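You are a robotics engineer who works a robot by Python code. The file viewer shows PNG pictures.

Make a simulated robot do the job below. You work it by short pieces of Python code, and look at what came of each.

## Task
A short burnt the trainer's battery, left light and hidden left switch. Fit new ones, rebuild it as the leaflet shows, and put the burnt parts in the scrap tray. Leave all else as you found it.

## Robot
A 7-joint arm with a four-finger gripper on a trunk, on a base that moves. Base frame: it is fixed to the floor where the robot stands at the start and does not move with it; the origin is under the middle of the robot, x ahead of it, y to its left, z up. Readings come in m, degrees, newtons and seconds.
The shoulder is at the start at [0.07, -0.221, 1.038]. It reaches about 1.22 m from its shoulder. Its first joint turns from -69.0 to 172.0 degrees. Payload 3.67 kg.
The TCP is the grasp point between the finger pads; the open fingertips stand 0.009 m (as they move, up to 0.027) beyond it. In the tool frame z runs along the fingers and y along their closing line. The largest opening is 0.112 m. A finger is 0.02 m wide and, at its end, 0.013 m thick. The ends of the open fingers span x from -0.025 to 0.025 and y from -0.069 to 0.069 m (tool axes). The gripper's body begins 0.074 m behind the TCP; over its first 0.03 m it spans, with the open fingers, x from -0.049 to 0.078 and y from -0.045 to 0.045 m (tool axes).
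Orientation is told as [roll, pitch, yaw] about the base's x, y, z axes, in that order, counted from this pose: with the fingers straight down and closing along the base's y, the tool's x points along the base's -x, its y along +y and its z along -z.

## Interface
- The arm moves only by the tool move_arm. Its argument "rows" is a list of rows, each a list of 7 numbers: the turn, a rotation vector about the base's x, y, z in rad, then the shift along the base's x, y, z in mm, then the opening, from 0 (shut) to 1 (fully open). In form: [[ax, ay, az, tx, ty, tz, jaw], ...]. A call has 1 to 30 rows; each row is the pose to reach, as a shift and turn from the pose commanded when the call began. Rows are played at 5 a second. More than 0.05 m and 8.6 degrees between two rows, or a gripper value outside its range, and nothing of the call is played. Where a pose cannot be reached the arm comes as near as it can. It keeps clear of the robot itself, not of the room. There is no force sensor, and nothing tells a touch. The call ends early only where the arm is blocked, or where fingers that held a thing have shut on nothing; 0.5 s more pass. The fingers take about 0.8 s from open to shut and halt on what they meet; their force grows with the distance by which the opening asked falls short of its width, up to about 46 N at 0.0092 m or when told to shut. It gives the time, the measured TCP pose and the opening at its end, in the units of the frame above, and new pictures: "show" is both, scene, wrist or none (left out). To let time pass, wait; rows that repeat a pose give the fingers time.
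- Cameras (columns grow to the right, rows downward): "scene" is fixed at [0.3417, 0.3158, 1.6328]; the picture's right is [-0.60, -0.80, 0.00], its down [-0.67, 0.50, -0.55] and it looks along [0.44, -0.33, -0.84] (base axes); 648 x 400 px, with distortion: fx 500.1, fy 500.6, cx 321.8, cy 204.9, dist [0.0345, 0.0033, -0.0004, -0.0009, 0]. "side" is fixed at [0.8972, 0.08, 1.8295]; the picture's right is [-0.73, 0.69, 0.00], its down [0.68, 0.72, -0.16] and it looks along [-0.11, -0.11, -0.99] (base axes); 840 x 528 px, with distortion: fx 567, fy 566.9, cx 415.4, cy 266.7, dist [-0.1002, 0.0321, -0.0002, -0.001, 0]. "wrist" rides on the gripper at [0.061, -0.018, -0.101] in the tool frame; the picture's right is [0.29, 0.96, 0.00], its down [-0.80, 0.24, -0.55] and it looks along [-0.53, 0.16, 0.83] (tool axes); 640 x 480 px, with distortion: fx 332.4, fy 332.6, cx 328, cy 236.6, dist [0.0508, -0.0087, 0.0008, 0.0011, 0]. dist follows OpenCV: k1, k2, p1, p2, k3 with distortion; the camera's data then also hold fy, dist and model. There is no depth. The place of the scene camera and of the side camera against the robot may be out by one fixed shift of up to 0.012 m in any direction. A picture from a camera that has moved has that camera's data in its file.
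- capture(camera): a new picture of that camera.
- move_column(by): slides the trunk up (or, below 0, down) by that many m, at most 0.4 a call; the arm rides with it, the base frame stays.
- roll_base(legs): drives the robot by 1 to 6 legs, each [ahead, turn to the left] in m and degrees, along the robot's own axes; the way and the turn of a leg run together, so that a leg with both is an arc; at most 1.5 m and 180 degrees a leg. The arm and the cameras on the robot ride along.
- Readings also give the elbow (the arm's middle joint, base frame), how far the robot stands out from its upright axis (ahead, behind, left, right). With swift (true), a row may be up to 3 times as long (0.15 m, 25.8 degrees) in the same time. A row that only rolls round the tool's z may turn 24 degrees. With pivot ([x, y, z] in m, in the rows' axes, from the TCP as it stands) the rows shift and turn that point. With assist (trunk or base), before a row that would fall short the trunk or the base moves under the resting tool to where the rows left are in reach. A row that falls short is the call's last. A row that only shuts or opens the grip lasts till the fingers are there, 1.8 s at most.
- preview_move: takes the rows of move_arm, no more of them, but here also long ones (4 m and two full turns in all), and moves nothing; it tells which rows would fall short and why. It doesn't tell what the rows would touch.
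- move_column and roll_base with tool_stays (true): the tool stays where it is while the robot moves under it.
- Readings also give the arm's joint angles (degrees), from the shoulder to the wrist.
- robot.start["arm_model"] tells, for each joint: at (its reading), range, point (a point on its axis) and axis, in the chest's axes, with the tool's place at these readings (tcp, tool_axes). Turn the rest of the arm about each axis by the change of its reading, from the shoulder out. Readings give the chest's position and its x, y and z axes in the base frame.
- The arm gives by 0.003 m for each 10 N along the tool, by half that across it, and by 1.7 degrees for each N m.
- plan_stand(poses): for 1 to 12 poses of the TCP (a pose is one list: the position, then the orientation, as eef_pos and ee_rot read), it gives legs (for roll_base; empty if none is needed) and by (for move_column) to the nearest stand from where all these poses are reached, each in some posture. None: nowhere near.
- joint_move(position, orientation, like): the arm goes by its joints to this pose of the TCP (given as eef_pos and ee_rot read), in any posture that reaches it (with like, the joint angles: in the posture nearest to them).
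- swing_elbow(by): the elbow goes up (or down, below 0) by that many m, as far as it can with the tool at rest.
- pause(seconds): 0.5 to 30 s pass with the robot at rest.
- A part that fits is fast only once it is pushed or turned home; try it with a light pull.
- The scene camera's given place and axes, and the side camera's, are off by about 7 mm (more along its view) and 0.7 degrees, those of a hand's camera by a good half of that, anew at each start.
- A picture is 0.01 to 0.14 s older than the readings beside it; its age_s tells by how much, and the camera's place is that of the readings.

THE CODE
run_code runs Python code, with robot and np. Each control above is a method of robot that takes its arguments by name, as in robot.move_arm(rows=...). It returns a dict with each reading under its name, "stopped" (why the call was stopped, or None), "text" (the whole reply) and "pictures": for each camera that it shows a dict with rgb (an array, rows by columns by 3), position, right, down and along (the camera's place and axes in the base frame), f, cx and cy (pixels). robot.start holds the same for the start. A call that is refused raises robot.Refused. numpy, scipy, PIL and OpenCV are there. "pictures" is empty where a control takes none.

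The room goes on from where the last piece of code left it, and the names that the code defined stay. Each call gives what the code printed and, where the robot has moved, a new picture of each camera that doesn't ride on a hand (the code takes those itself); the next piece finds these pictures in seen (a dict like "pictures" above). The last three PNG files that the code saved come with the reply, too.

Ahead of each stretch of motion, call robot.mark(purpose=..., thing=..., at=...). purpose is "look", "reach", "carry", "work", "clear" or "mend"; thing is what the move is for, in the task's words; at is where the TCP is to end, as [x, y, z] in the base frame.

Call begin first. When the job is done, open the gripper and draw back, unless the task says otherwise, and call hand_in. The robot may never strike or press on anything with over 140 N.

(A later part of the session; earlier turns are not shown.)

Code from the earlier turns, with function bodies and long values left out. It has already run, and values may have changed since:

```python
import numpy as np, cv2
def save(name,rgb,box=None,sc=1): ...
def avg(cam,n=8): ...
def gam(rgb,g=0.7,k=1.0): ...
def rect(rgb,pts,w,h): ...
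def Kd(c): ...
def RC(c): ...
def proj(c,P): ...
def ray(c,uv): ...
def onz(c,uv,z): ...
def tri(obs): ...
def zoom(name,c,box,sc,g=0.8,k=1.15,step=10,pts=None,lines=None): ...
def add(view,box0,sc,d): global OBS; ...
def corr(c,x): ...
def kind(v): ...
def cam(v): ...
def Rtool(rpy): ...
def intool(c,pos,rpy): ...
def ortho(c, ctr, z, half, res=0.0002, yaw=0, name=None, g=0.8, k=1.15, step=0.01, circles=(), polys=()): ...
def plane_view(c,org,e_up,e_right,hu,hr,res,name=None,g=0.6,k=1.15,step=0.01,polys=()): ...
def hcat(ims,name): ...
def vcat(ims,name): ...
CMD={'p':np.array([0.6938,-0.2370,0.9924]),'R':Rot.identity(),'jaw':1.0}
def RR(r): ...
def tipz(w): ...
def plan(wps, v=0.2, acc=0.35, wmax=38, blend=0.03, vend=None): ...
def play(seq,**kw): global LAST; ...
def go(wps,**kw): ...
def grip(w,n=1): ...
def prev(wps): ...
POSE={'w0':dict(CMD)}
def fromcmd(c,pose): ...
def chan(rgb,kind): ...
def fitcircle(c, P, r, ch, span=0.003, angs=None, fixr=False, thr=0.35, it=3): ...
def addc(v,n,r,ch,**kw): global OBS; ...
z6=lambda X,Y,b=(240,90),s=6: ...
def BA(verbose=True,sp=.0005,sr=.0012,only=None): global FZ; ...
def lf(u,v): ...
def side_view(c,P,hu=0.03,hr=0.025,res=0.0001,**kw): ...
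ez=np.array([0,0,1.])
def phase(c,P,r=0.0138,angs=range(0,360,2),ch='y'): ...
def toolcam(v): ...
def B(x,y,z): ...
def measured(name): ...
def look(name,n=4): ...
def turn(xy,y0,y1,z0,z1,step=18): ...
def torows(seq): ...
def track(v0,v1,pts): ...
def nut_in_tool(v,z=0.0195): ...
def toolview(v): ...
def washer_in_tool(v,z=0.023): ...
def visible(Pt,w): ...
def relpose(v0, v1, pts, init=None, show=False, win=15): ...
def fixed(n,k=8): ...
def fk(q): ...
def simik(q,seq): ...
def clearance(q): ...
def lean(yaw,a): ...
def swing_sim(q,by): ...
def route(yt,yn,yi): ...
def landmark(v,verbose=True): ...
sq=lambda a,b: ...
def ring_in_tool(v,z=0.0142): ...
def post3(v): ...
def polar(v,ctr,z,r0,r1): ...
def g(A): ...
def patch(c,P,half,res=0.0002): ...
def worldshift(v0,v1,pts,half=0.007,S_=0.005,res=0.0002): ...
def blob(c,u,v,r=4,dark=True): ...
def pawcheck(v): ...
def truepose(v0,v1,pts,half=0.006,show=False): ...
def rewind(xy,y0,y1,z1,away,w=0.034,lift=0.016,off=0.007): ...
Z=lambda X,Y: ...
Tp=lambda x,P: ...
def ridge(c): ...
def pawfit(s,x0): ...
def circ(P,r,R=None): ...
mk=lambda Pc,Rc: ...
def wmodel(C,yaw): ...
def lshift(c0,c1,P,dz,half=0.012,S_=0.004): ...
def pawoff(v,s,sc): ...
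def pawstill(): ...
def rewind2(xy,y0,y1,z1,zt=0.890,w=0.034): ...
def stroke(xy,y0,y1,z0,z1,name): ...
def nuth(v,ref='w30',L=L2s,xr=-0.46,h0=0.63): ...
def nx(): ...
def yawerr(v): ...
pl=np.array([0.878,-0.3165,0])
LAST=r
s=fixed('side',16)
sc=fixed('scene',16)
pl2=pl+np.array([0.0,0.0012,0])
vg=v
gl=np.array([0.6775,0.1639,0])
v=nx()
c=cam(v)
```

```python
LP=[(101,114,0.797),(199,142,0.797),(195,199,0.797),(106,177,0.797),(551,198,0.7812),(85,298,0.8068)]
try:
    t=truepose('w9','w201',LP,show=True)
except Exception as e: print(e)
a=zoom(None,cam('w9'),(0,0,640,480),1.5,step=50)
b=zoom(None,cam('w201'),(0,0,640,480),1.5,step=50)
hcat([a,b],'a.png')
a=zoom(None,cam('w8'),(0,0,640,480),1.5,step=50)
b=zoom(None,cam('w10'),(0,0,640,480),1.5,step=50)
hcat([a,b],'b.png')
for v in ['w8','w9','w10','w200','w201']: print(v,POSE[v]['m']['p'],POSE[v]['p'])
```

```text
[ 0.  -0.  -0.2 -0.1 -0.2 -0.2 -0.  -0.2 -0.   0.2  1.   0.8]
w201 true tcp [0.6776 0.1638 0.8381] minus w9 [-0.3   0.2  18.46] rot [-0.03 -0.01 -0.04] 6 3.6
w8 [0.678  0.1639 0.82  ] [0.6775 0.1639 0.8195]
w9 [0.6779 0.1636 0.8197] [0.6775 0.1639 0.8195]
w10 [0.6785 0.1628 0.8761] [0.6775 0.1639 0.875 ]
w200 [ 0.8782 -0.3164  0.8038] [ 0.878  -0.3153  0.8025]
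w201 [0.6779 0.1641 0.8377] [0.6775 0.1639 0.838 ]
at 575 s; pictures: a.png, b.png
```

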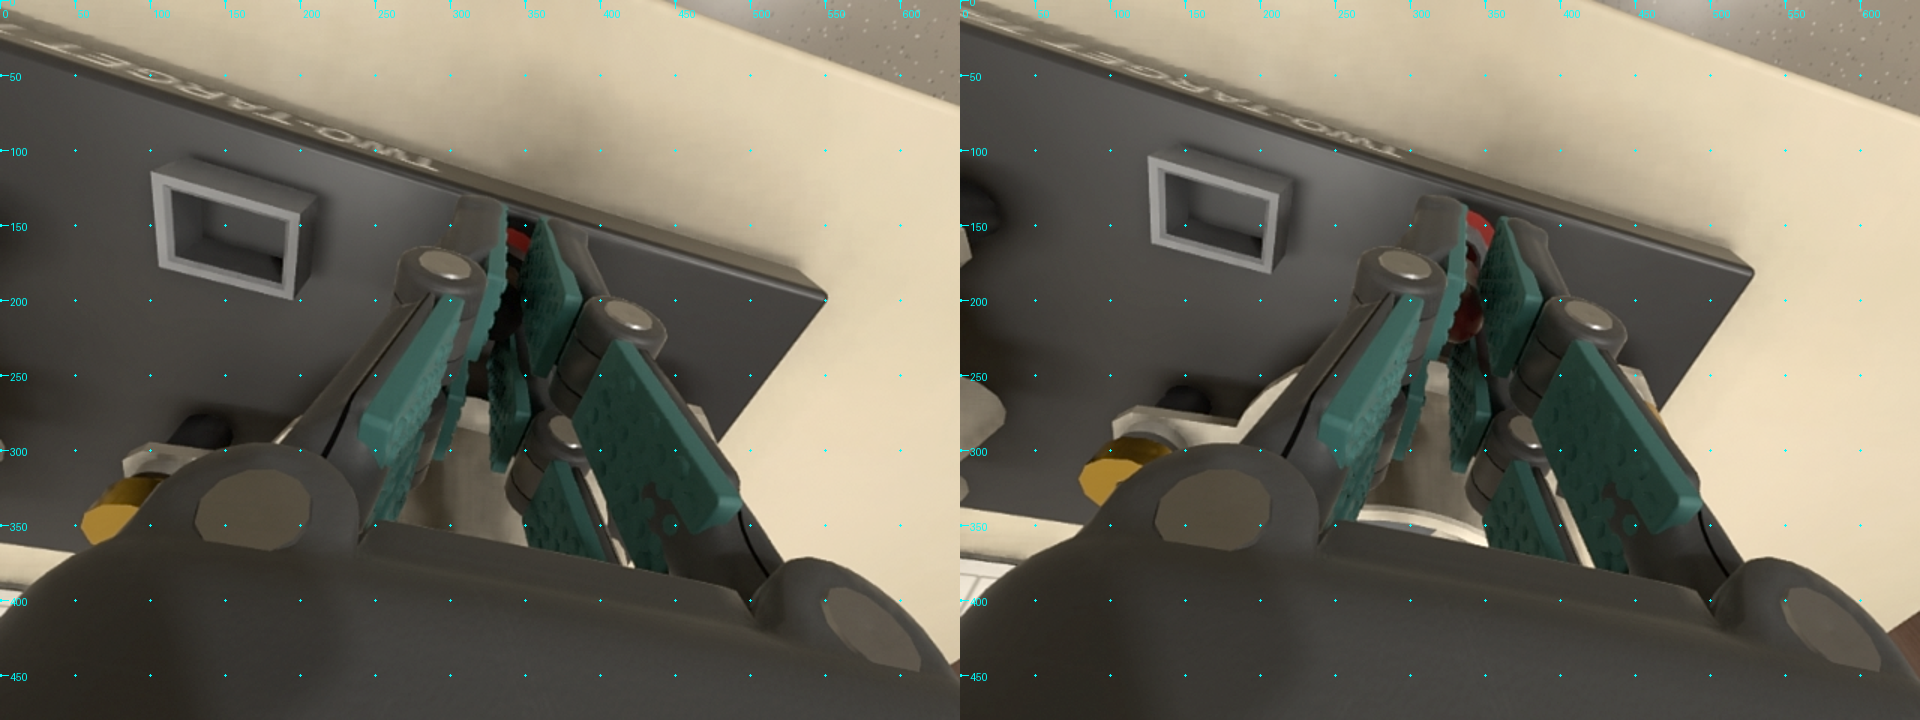

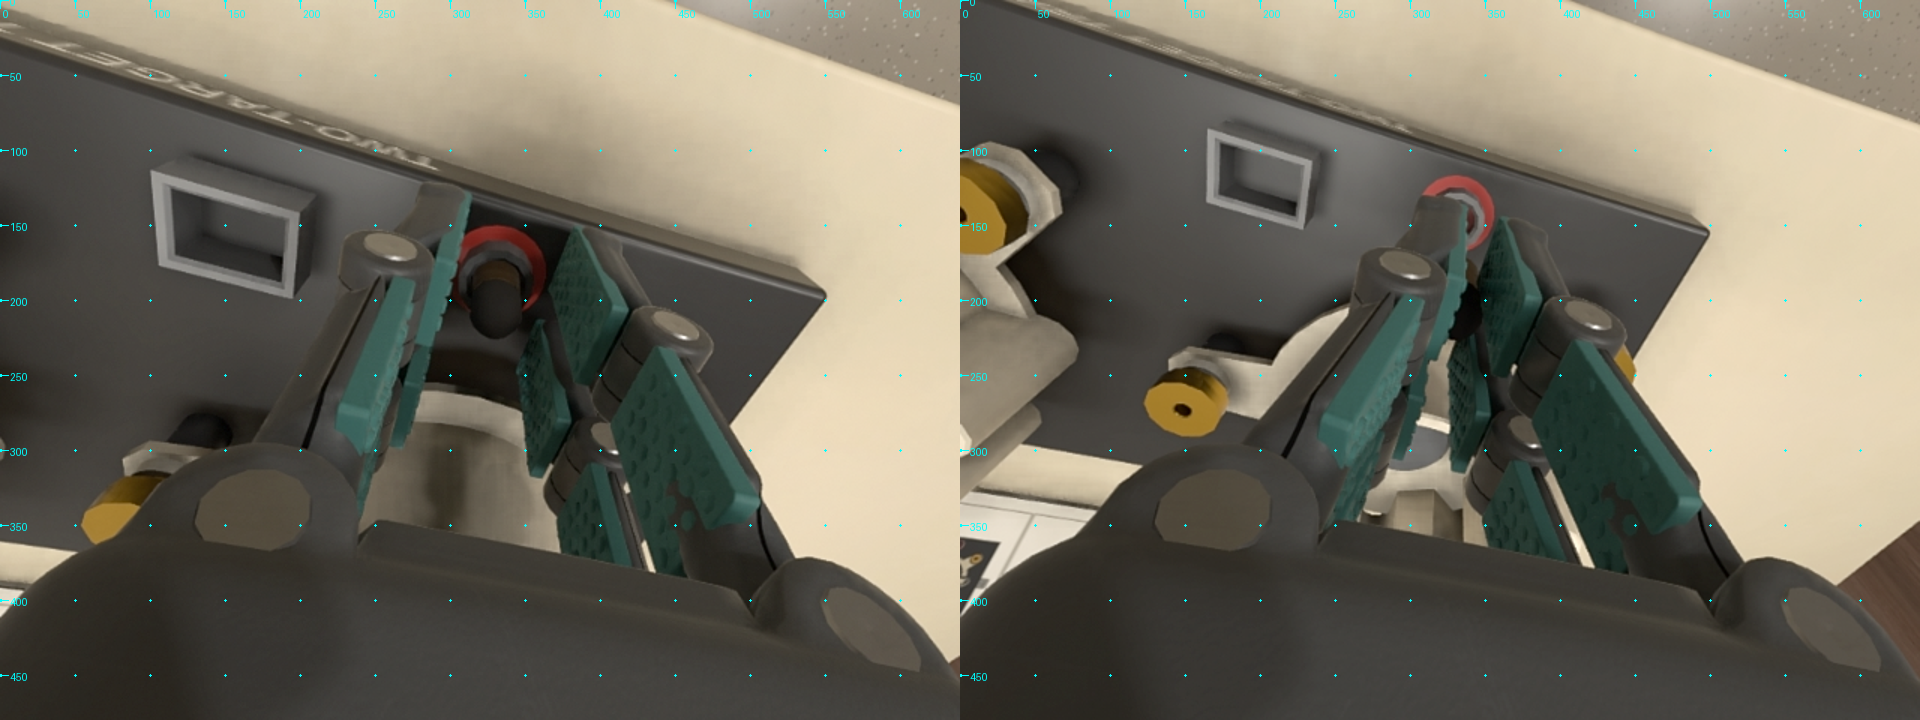

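```python
ims=[zoom(None,cam(v),(295,130,385,250),7,g=0.55,step=10) for v in ['w9','w10','w201']]
hcat(ims,'a.png')
ims=[zoom(None,cam(v),(295,130,385,250),7,g=0.55,step=10) for v in ['w8','w199','w200']]
hcat(ims,'b.png')
for v in ['w198','w199','w200']: print(v,POSE[v]['m']['p'],POSE[v]['p'],POSE[v]['jaw']*.112)
c=fixed('side',4); u=proj(c,np.array([0.678,0.164,0.80])); print(u)
c2=fixed('scene',4); u2=proj(c2,np.array([0.678,0.164,0.80])); print(u2)
u=np.ravel(u).astype(int);u2=np.ravel(u2).astype(int)
hcat([zoom(None,c,(u[0]-60,u[1]-60,u[0]+60,u[1]+60),7),zoom(None,c2,(u2[0]-60,u2[1]-60,u2[0]+60,u2[1]+60),7)],'c.png')
```

```text
w198 [ 0.8781 -0.3185  0.8483] [ 0.878  -0.3165  0.847 ] 0.032
w199 [ 0.8788 -0.3173  0.8039] [ 0.878  -0.3153  0.8025] 0.028
w200 [ 0.8782 -0.3164  0.8038] [ 0.878  -0.3153  0.8025] 0.003
[[528.8851 311.0869]]
[[272.7427 290.0664]]
at 575 s; pictures: a.png, b.png, c.png
```

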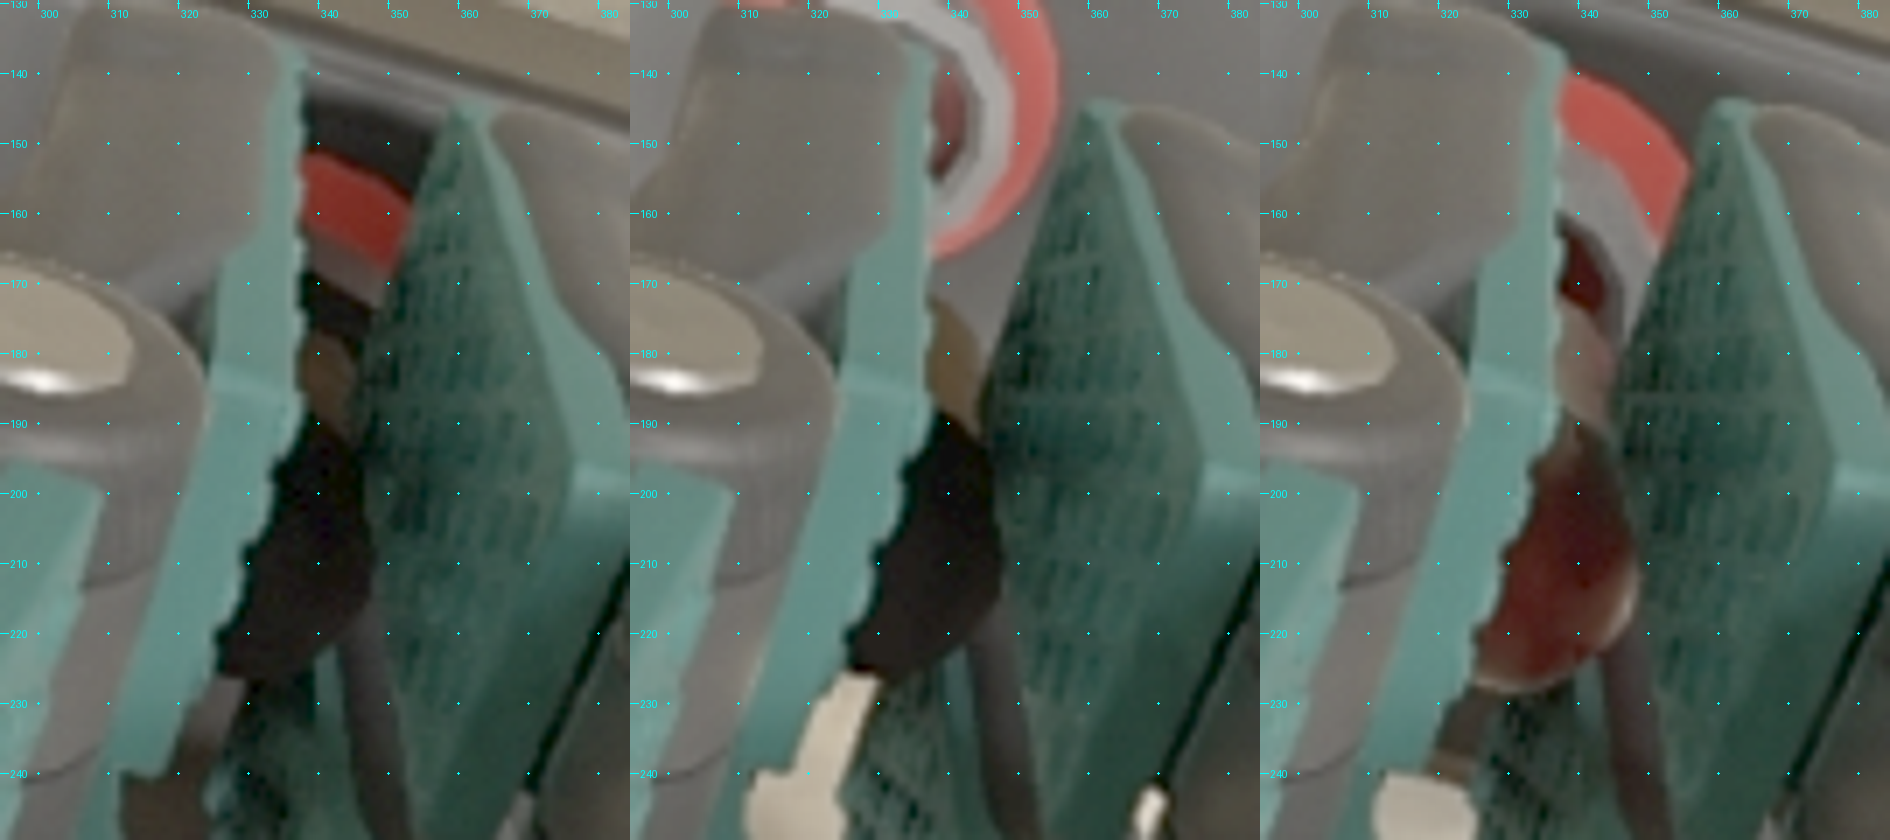

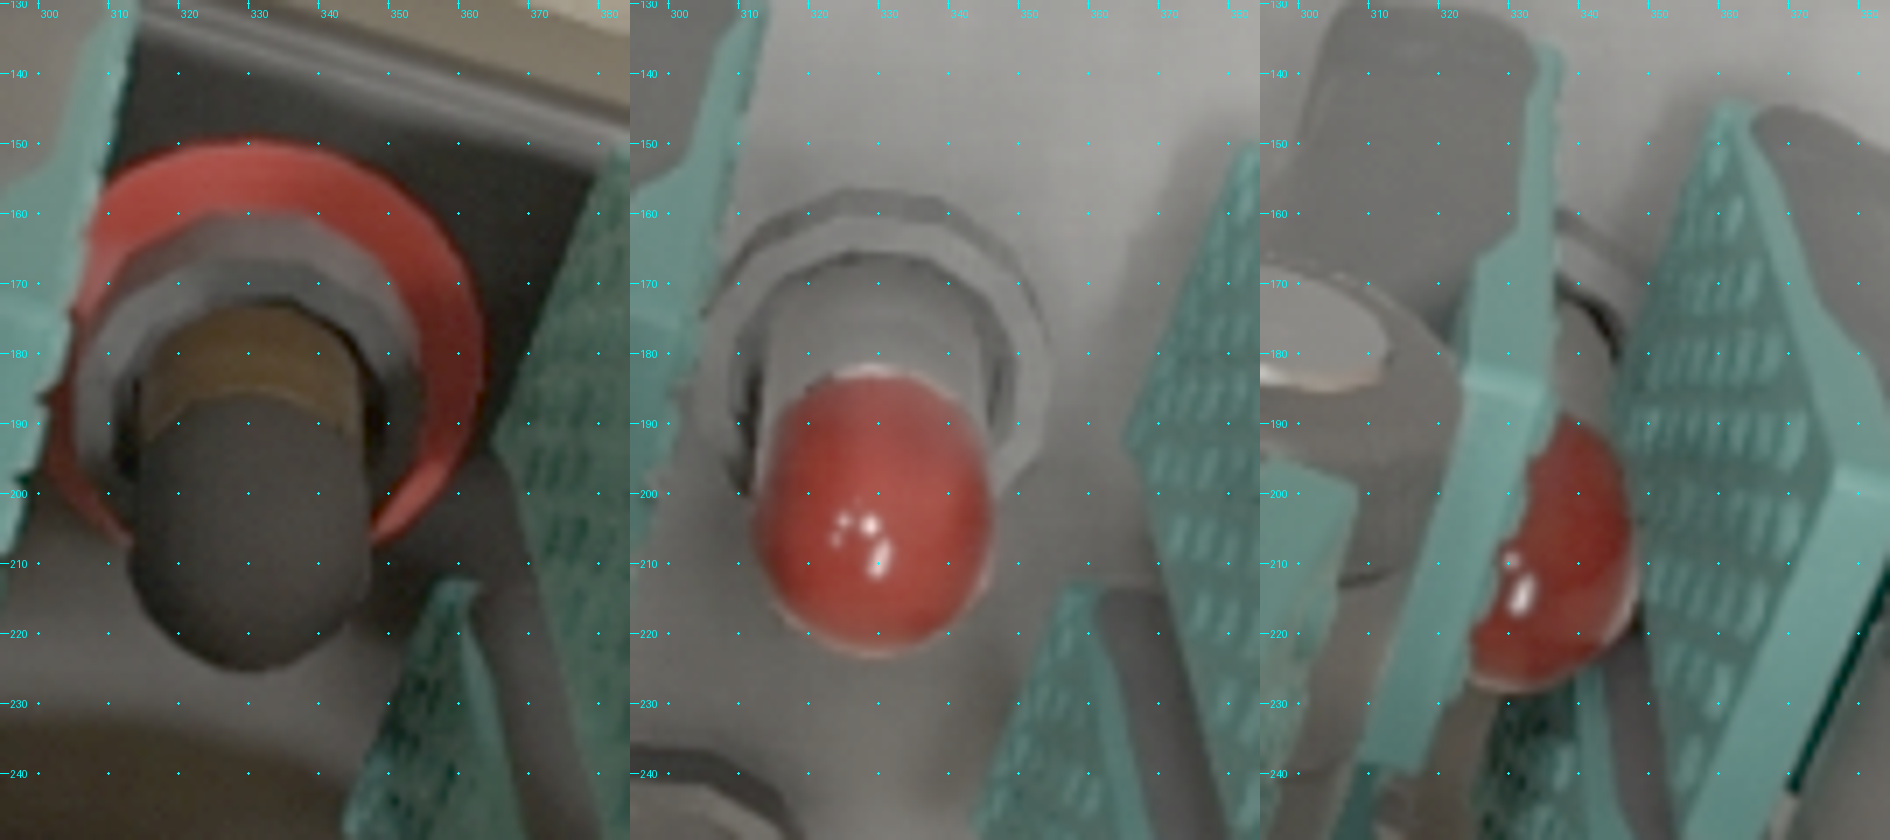

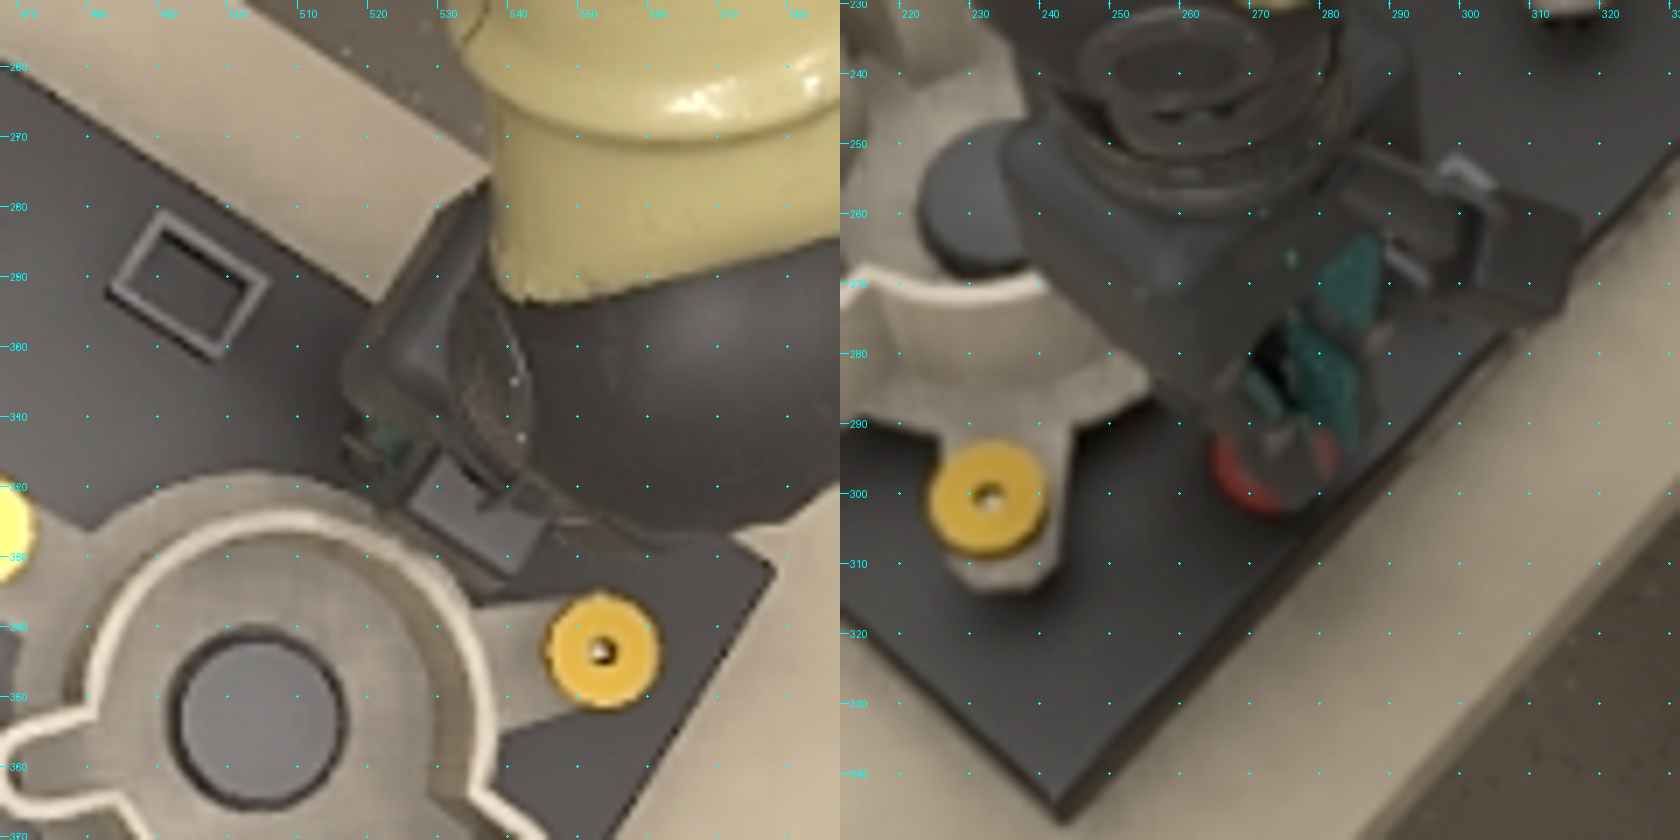

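```python
tgt=np.array([0.6775,0.1638,0.8200])
robot.mark(purpose='carry',thing='new left light (red)',at=tgt.tolist())
go([(tgt,None,None)],v=0.03,acc=0.1)
v=nx(); t=truepose('w9',v,LP,show=True)
ims=[zoom(None,cam(x),(295,130,385,250),7,g=0.55,step=10) for x in ['w9','w201',v]]
hcat(ims,'a.png')
```

```text
t=576.7 rows=5 cmd=[0.6775 0.1638 0.82  ] rpy=[ 0.   0.  12.9] err_mm=[-0.3 -0.2  1. ] err_deg=[ 0.05  0.22 -0.15] open=0.0093 j=[129.9, -5.6, 40.7, 96.7, -38.5, -46.3, 48.3] stopped=None
w202 meas - cmd [ 0.09 -0.11  0.37] [ 0.03  0.18 -0.14]
[-0.2 -0.3 -0.1 -0.2 -0.2 -0.1  0.3  0.  -0.1  0.4  0.5  1.2]
w202 true tcp [0.6777 0.1633 0.8211] minus w9 [-0.2  -0.35  1.43] rot [-0.02  0.01  0.02] 6 4.3
at 577 s; pictures: scene, side, a.png
```

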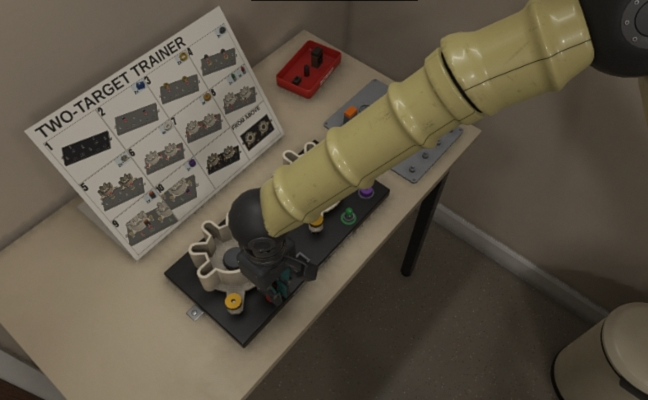

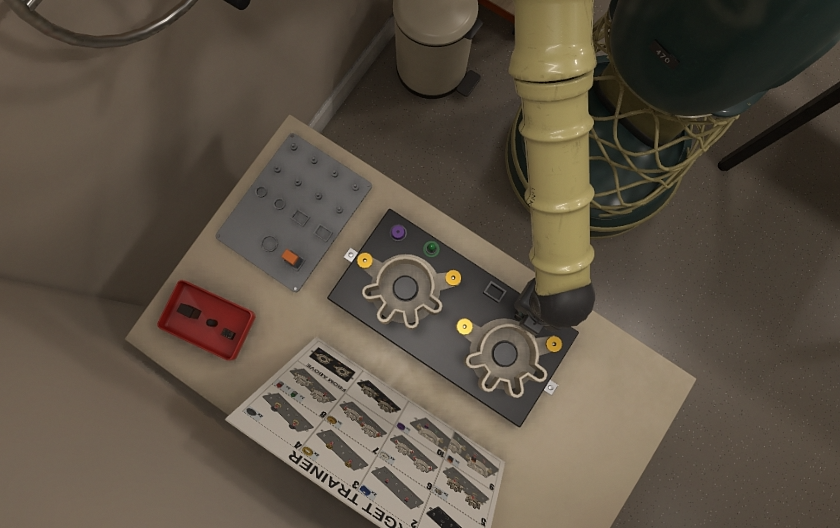

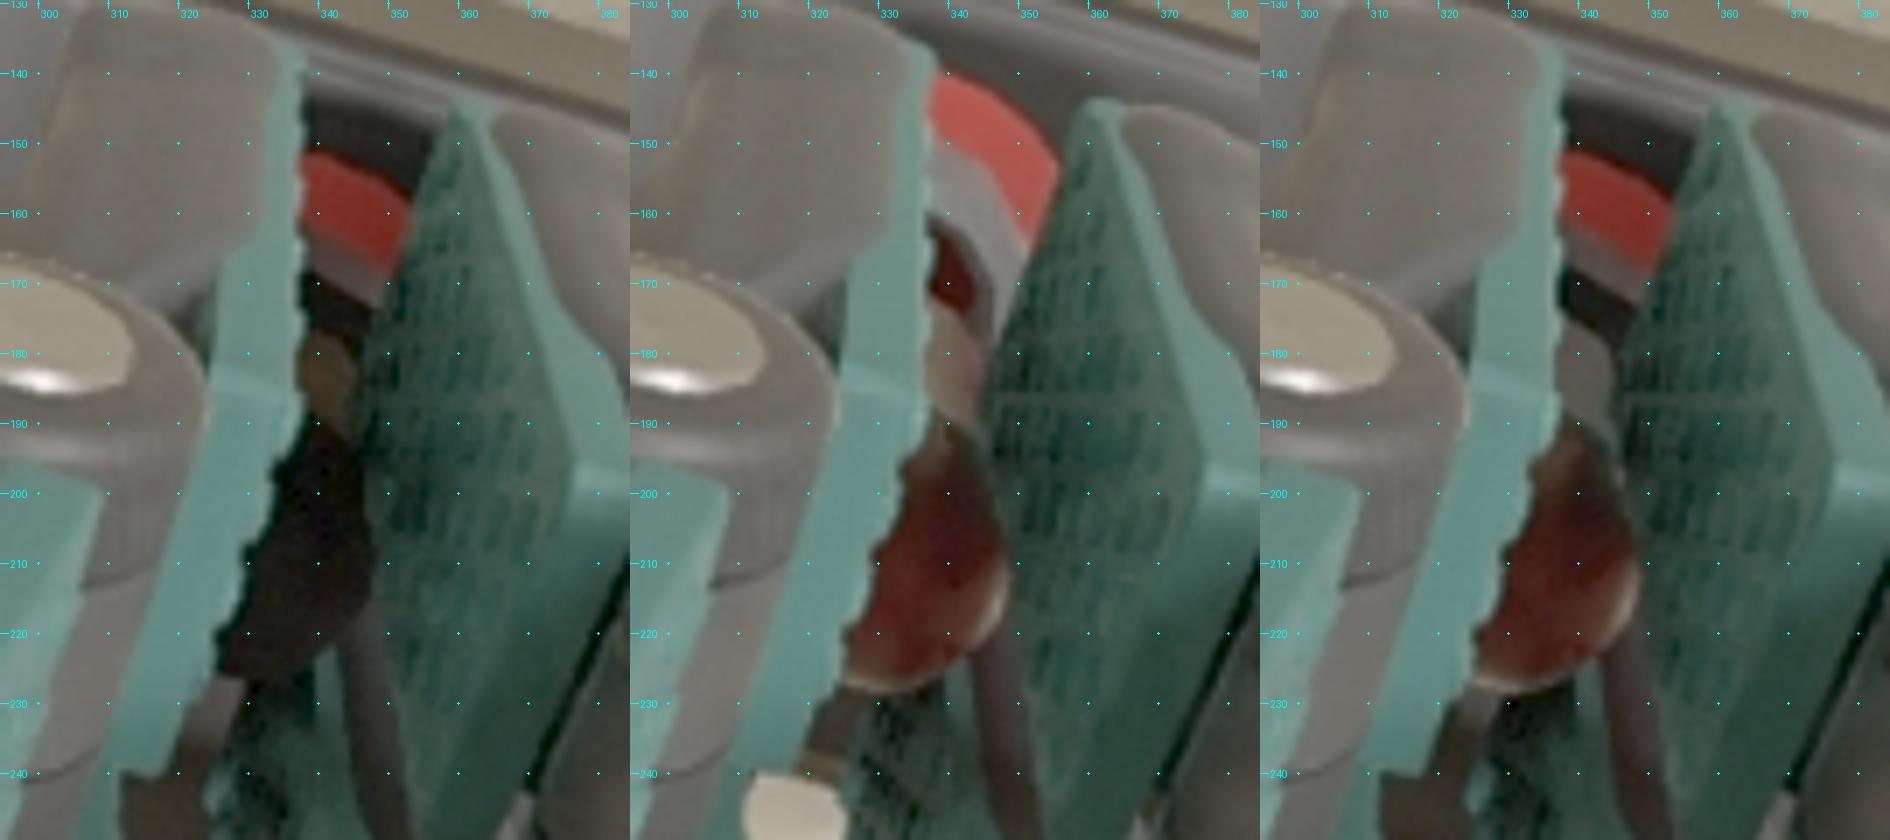

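```python
tgt=np.array([0.6775,0.1638,0.8145])
robot.mark(purpose='work',thing='new left light (red)',at=tgt.tolist())
go([(tgt,None,None)],v=0.01,acc=0.05)
v=nx(); t=truepose('w9',v,LP,show=True)
LP2=[(101,114,0.797),(199,142,0.797),(195,199,0.797),(106,177,0.797),(549,197,0.7812),(85,298,0.8068),(345,153,0.7825),(293,107,0.77),(60,340,0.82)]
t=truepose('w202',v,LP2,show=True)
ims=[zoom(None,cam(x),(295,130,385,250),7,g=0.55,step=10) for x in ['w9','w202',v]]
hcat(ims,'a.png')
```

```text
t=577.7 rows=4 cmd=[0.6775 0.1638 0.8145] rpy=[ 0.   0.  12.9] err_mm=[ 0.6 -1.   3.8] err_deg=[ 0.17  0.14 -0.15] open=0.0093 j=[129.7, -5.7, 40.6, 96.6, -38.5, -46.1, 48.3] stopped=None
w203 meas - cmd [ 1.3  -0.29  4.07] [ 0.1   0.12 -0.14]
[ 0.  -0.  -0.2 -0.1 -0.2 -0.3 -0.  -0.2 -0.   0.4  1.3  0.9]
w203 true tcp [0.678  0.1636 0.819 ] minus w9 [ 0.1   0.02 -0.68] rot [-0.06 -0.02 -0.  ] 6 4.8
[ 0.   0.2 -0.1  0.1 -0.  -0.1  0.1  0.   0.2  0.  -0.  -0.1 -0.1 -0.1  0.1 -0.  -0.1 -0.1]
w203 true tcp [0.6779 0.164  0.8182] minus w202 [ 0.35  0.34 -2.17] rot [-0.06 -0.05 -0.03] 9 0.8
at 578 s; pictures: scene, side, a.png
```

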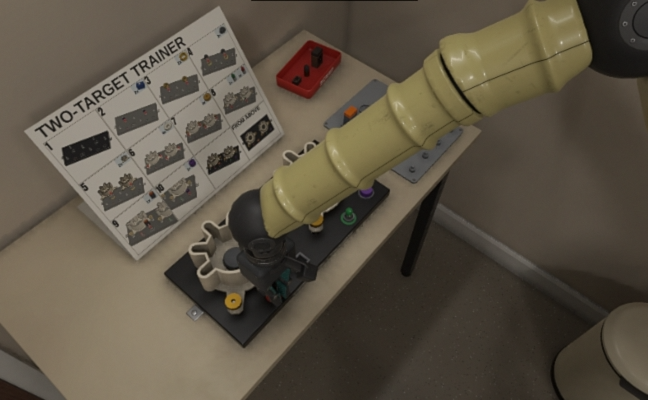

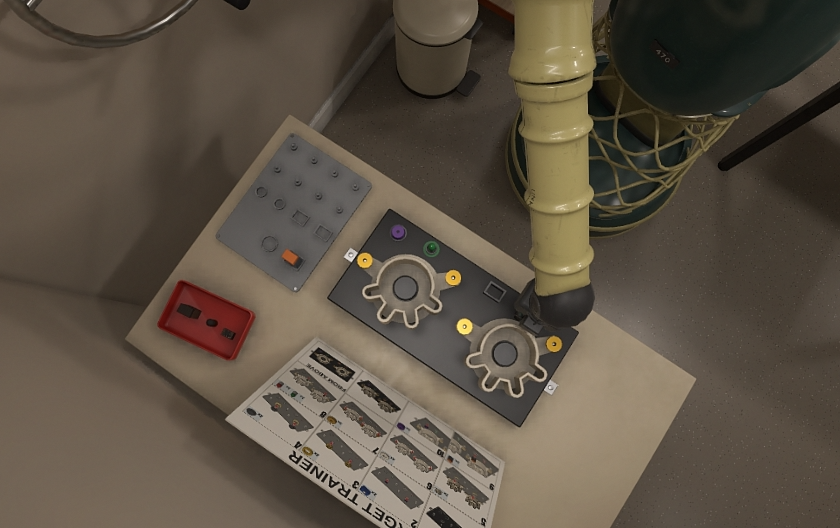

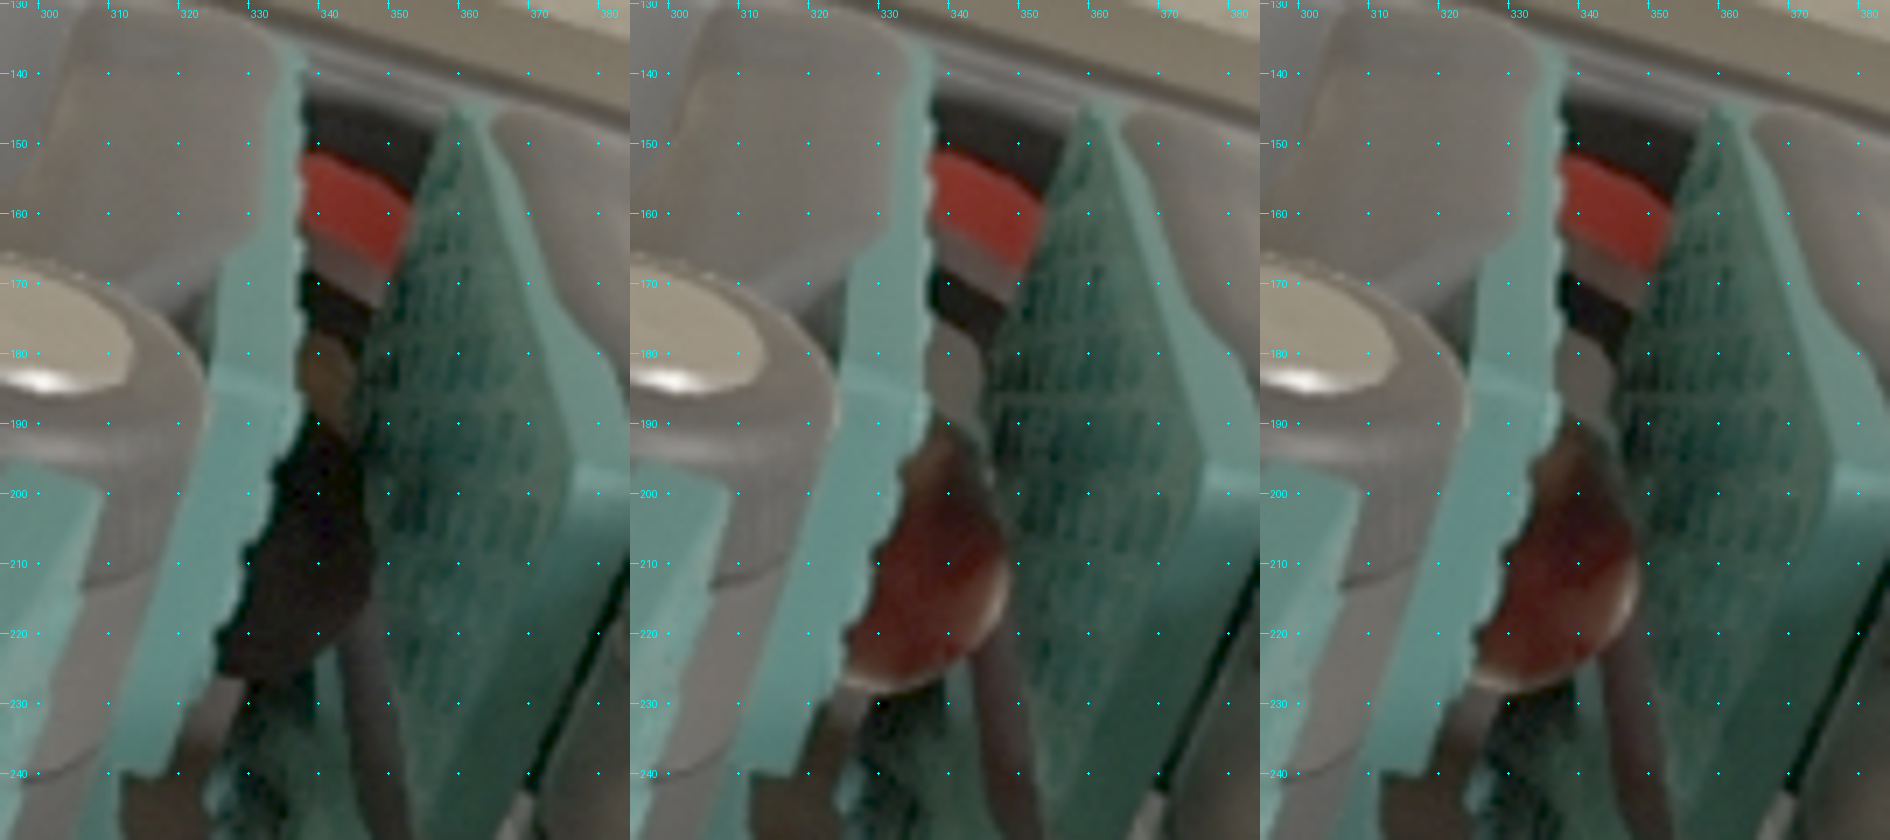

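```python
tgt=np.array([0.6775,0.1638,0.8205])
robot.mark(purpose='work',thing='new left light (red)',at=tgt.tolist())
go([(tgt,None,None)],v=0.01,acc=0.05)
v=nx(); t=truepose('w9',v,LP,show=True)
t=truepose('w203',v,LP2,show=True)
t=truepose('w202',v,LP2,show=True)
ims=[zoom(None,cam(x),(295,130,385,250),7,g=0.55,step=10) for x in ['w9','w203',v]]
hcat(ims,'a.png')
```

```text
t=578.9 rows=5 cmd=[0.6775 0.1638 0.8205] rpy=[ 0.   0.  12.9] err_mm=[ 0.5 -1.  -2.2] err_deg=[ 0.1   0.02 -0.25] open=0.0093 j=[130.0, -5.8, 40.5, 96.8, -38.6, -45.8, 48.4] stopped=None
w204 meas - cmd [ 0.62 -0.3  -2.54] [ 0.05 -0.   -0.16]
[ 0.1 -0.1 -0.1 -0.  -0.2 -0.1 -0.  -0.2 -0.   0.1  0.6  1.2]
w204 true tcp [0.678  0.1637 0.819 ] minus w9 [ 0.06  0.11 -0.68] rot [-0.02  0.01 -0.02] 6 3.5
[-0.1 -0.1 -0.1  0.  -0.1 -0.3  0.3  0.2 -0.1 -0.1  0.2 -0.   0.2  0.1  0.1  0.1 -0.2  0.1]
w204 true tcp [0.6787 0.1635 0.8187] minus w203 [-0.1  -0.03  0.08] rot [ 0.03  0.03 -0.02] 9 1.4
[-0.1  0.1 -0.1 -0.3  0.1  0.2 -0.2 -0.   0.  -0.   0.1 -0.  -0.   0.1  0.1  0.1  0.1 -0.1]
w204 true tcp [0.6778 0.164  0.8183] minus w202 [ 0.24  0.34 -2.1 ] rot [-0.01 -0.06 -0.06] 9 1.2
at 579 s; pictures: scene, side, a.png
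```

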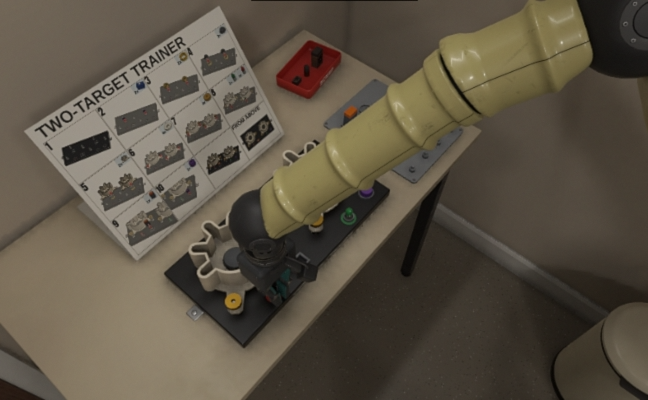

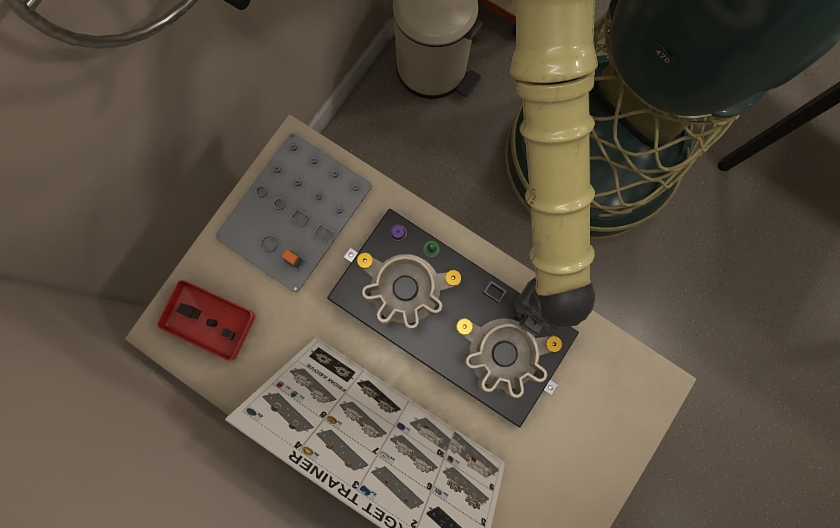

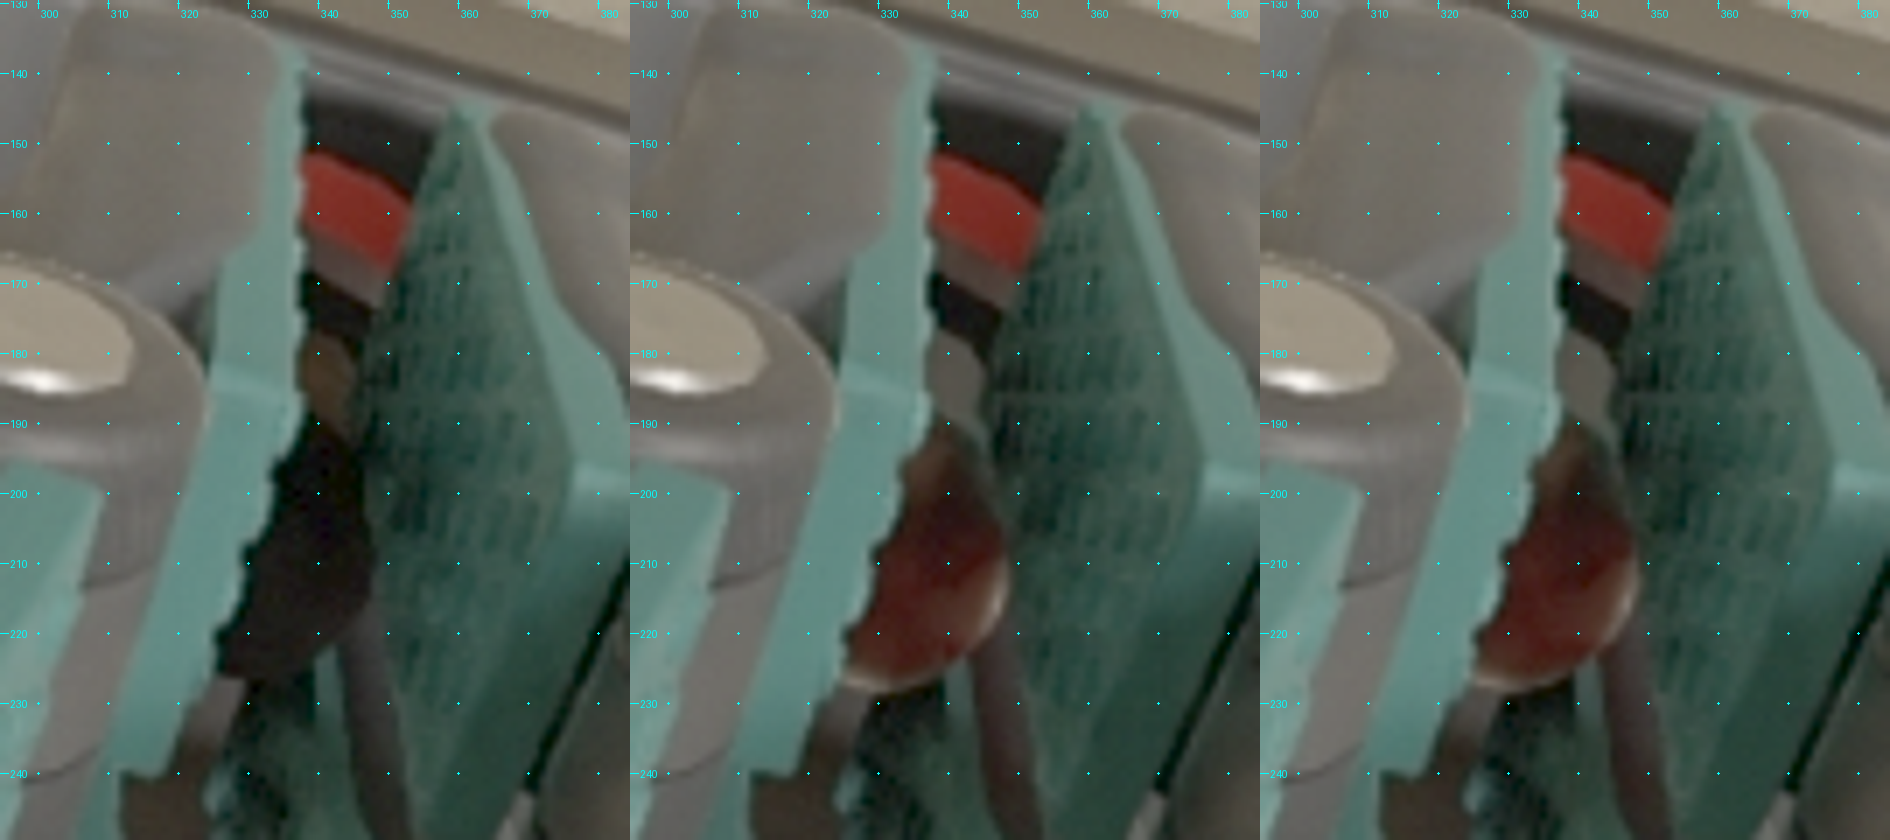

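```python
robot.mark(purpose='clear',thing='new left light (red)',at=[0.6775,0.1638,0.90])
play([(np.array([0.6775,0.1638,0.8188]),CMD['R'],CMD['jaw']),(np.array([0.6775,0.1638,0.8188]),CMD['R'],0.028/0.112)])
v=nx(); t=truepose('w9',v,LP,show=True)
ims=[zoom(None,cam(x),(295,130,385,250),7,g=0.55,step=10) for x in ['w8',v]]
hcat(ims,'a.png')
NB=np.array([0.9307,-0.2114])
wp=[((0.6775,0.1638,0.925),None,None),((*NB,0.925),None,0.046),((*NB,0.862),None,None)]
seq=plan(wp,v=0.25,blend=0.035)
Q=simik(LAST['joint angles'],seq); print(len(seq),min(clearance(x)[0] for x in Q),np.round(Q[-1]))
for p,_,j in seq: print(np.round(p,3),round(j*.112,3))
ims=[zoom(None,cam(x),(200,60,480,330),2.3,g=0.7,step=20) for x in ['w2','w3','w4']]
hcat(ims,'b.png')
for x in ['w1','w2','w3','w4']: print(x,POSE[x]['m']['p'],POSE[x]['p'],POSE[x]['jaw']*.112,POSE[x]['R'].as_euler('xyz',degrees=True))
```

```text
t=579.6 rows=2 cmd=[0.6775 0.1638 0.8188] rpy=[ 0.   0.  12.9] err_mm=[ 0.6 -1.5  0. ] err_deg=[ 0.02 -0.1  -0.25] open=0.0283 j=[130.1, -5.9, 40.4, 96.8, -38.6, -45.8, 48.4] stopped=None
w205 meas - cmd [ 1.05 -0.89 -0.  ] [ 0.01 -0.09 -0.18]
[-0.1  0.1  0.1 -0.2 -0.1 -0.1 -0.1 -0.3 -0.1  0.1  0.4  1.4]
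w205 true tcp [0.6781 0.1632 0.8194] minus w9 [ 0.14 -0.38 -0.24] rot [ 0.03  0.03 -0.03] 6 3.7
17 0.21859483313499606 [120.  19.  34.  70. -43. -65.  12.]
[0.678 0.164 0.825] 0.028
[0.678 0.164 0.844] 0.028
[0.678 0.164 0.875] 0.028
[0.681 0.159 0.912] 0.028
[0.7   0.131 0.925] 0.03
[0.726 0.092 0.925] 0.031
[0.753 0.053 0.925] 0.033
[0.779 0.014 0.925] 0.035
[ 0.805 -0.025  0.925] 0.037
[ 0.832 -0.064  0.925] 0.039
[ 0.858 -0.103  0.925] 0.041
[ 0.884 -0.142  0.925] 0.043
[ 0.911 -0.182  0.925] 0.045
[ 0.928 -0.207  0.913] 0.046
[ 0.931 -0.211  0.887] 0.046
[ 0.931 -0.211  0.868] 0.046
[ 0.931 -0.211  0.862] 0.046
w1 [0.7009 0.093  0.8992] [0.7012 0.0939 0.9   ] 0.046 [ 0.    0.   12.95]
w2 [0.7007 0.095  0.832 ] [0.6996 0.0956 0.832 ] 0.042 [ 0.    0.   12.95]
w3 [0.7009 0.095  0.8318] [0.6996 0.0956 0.832 ] 0.018 [ 0.    0.   12.95]
w4 [0.6994 0.0955 0.9254] [0.6996 0.0956 0.925 ] 0.018 [ 0.    0.   12.95]
at 580 s; pictures: scene, side, a.png, b.png
```

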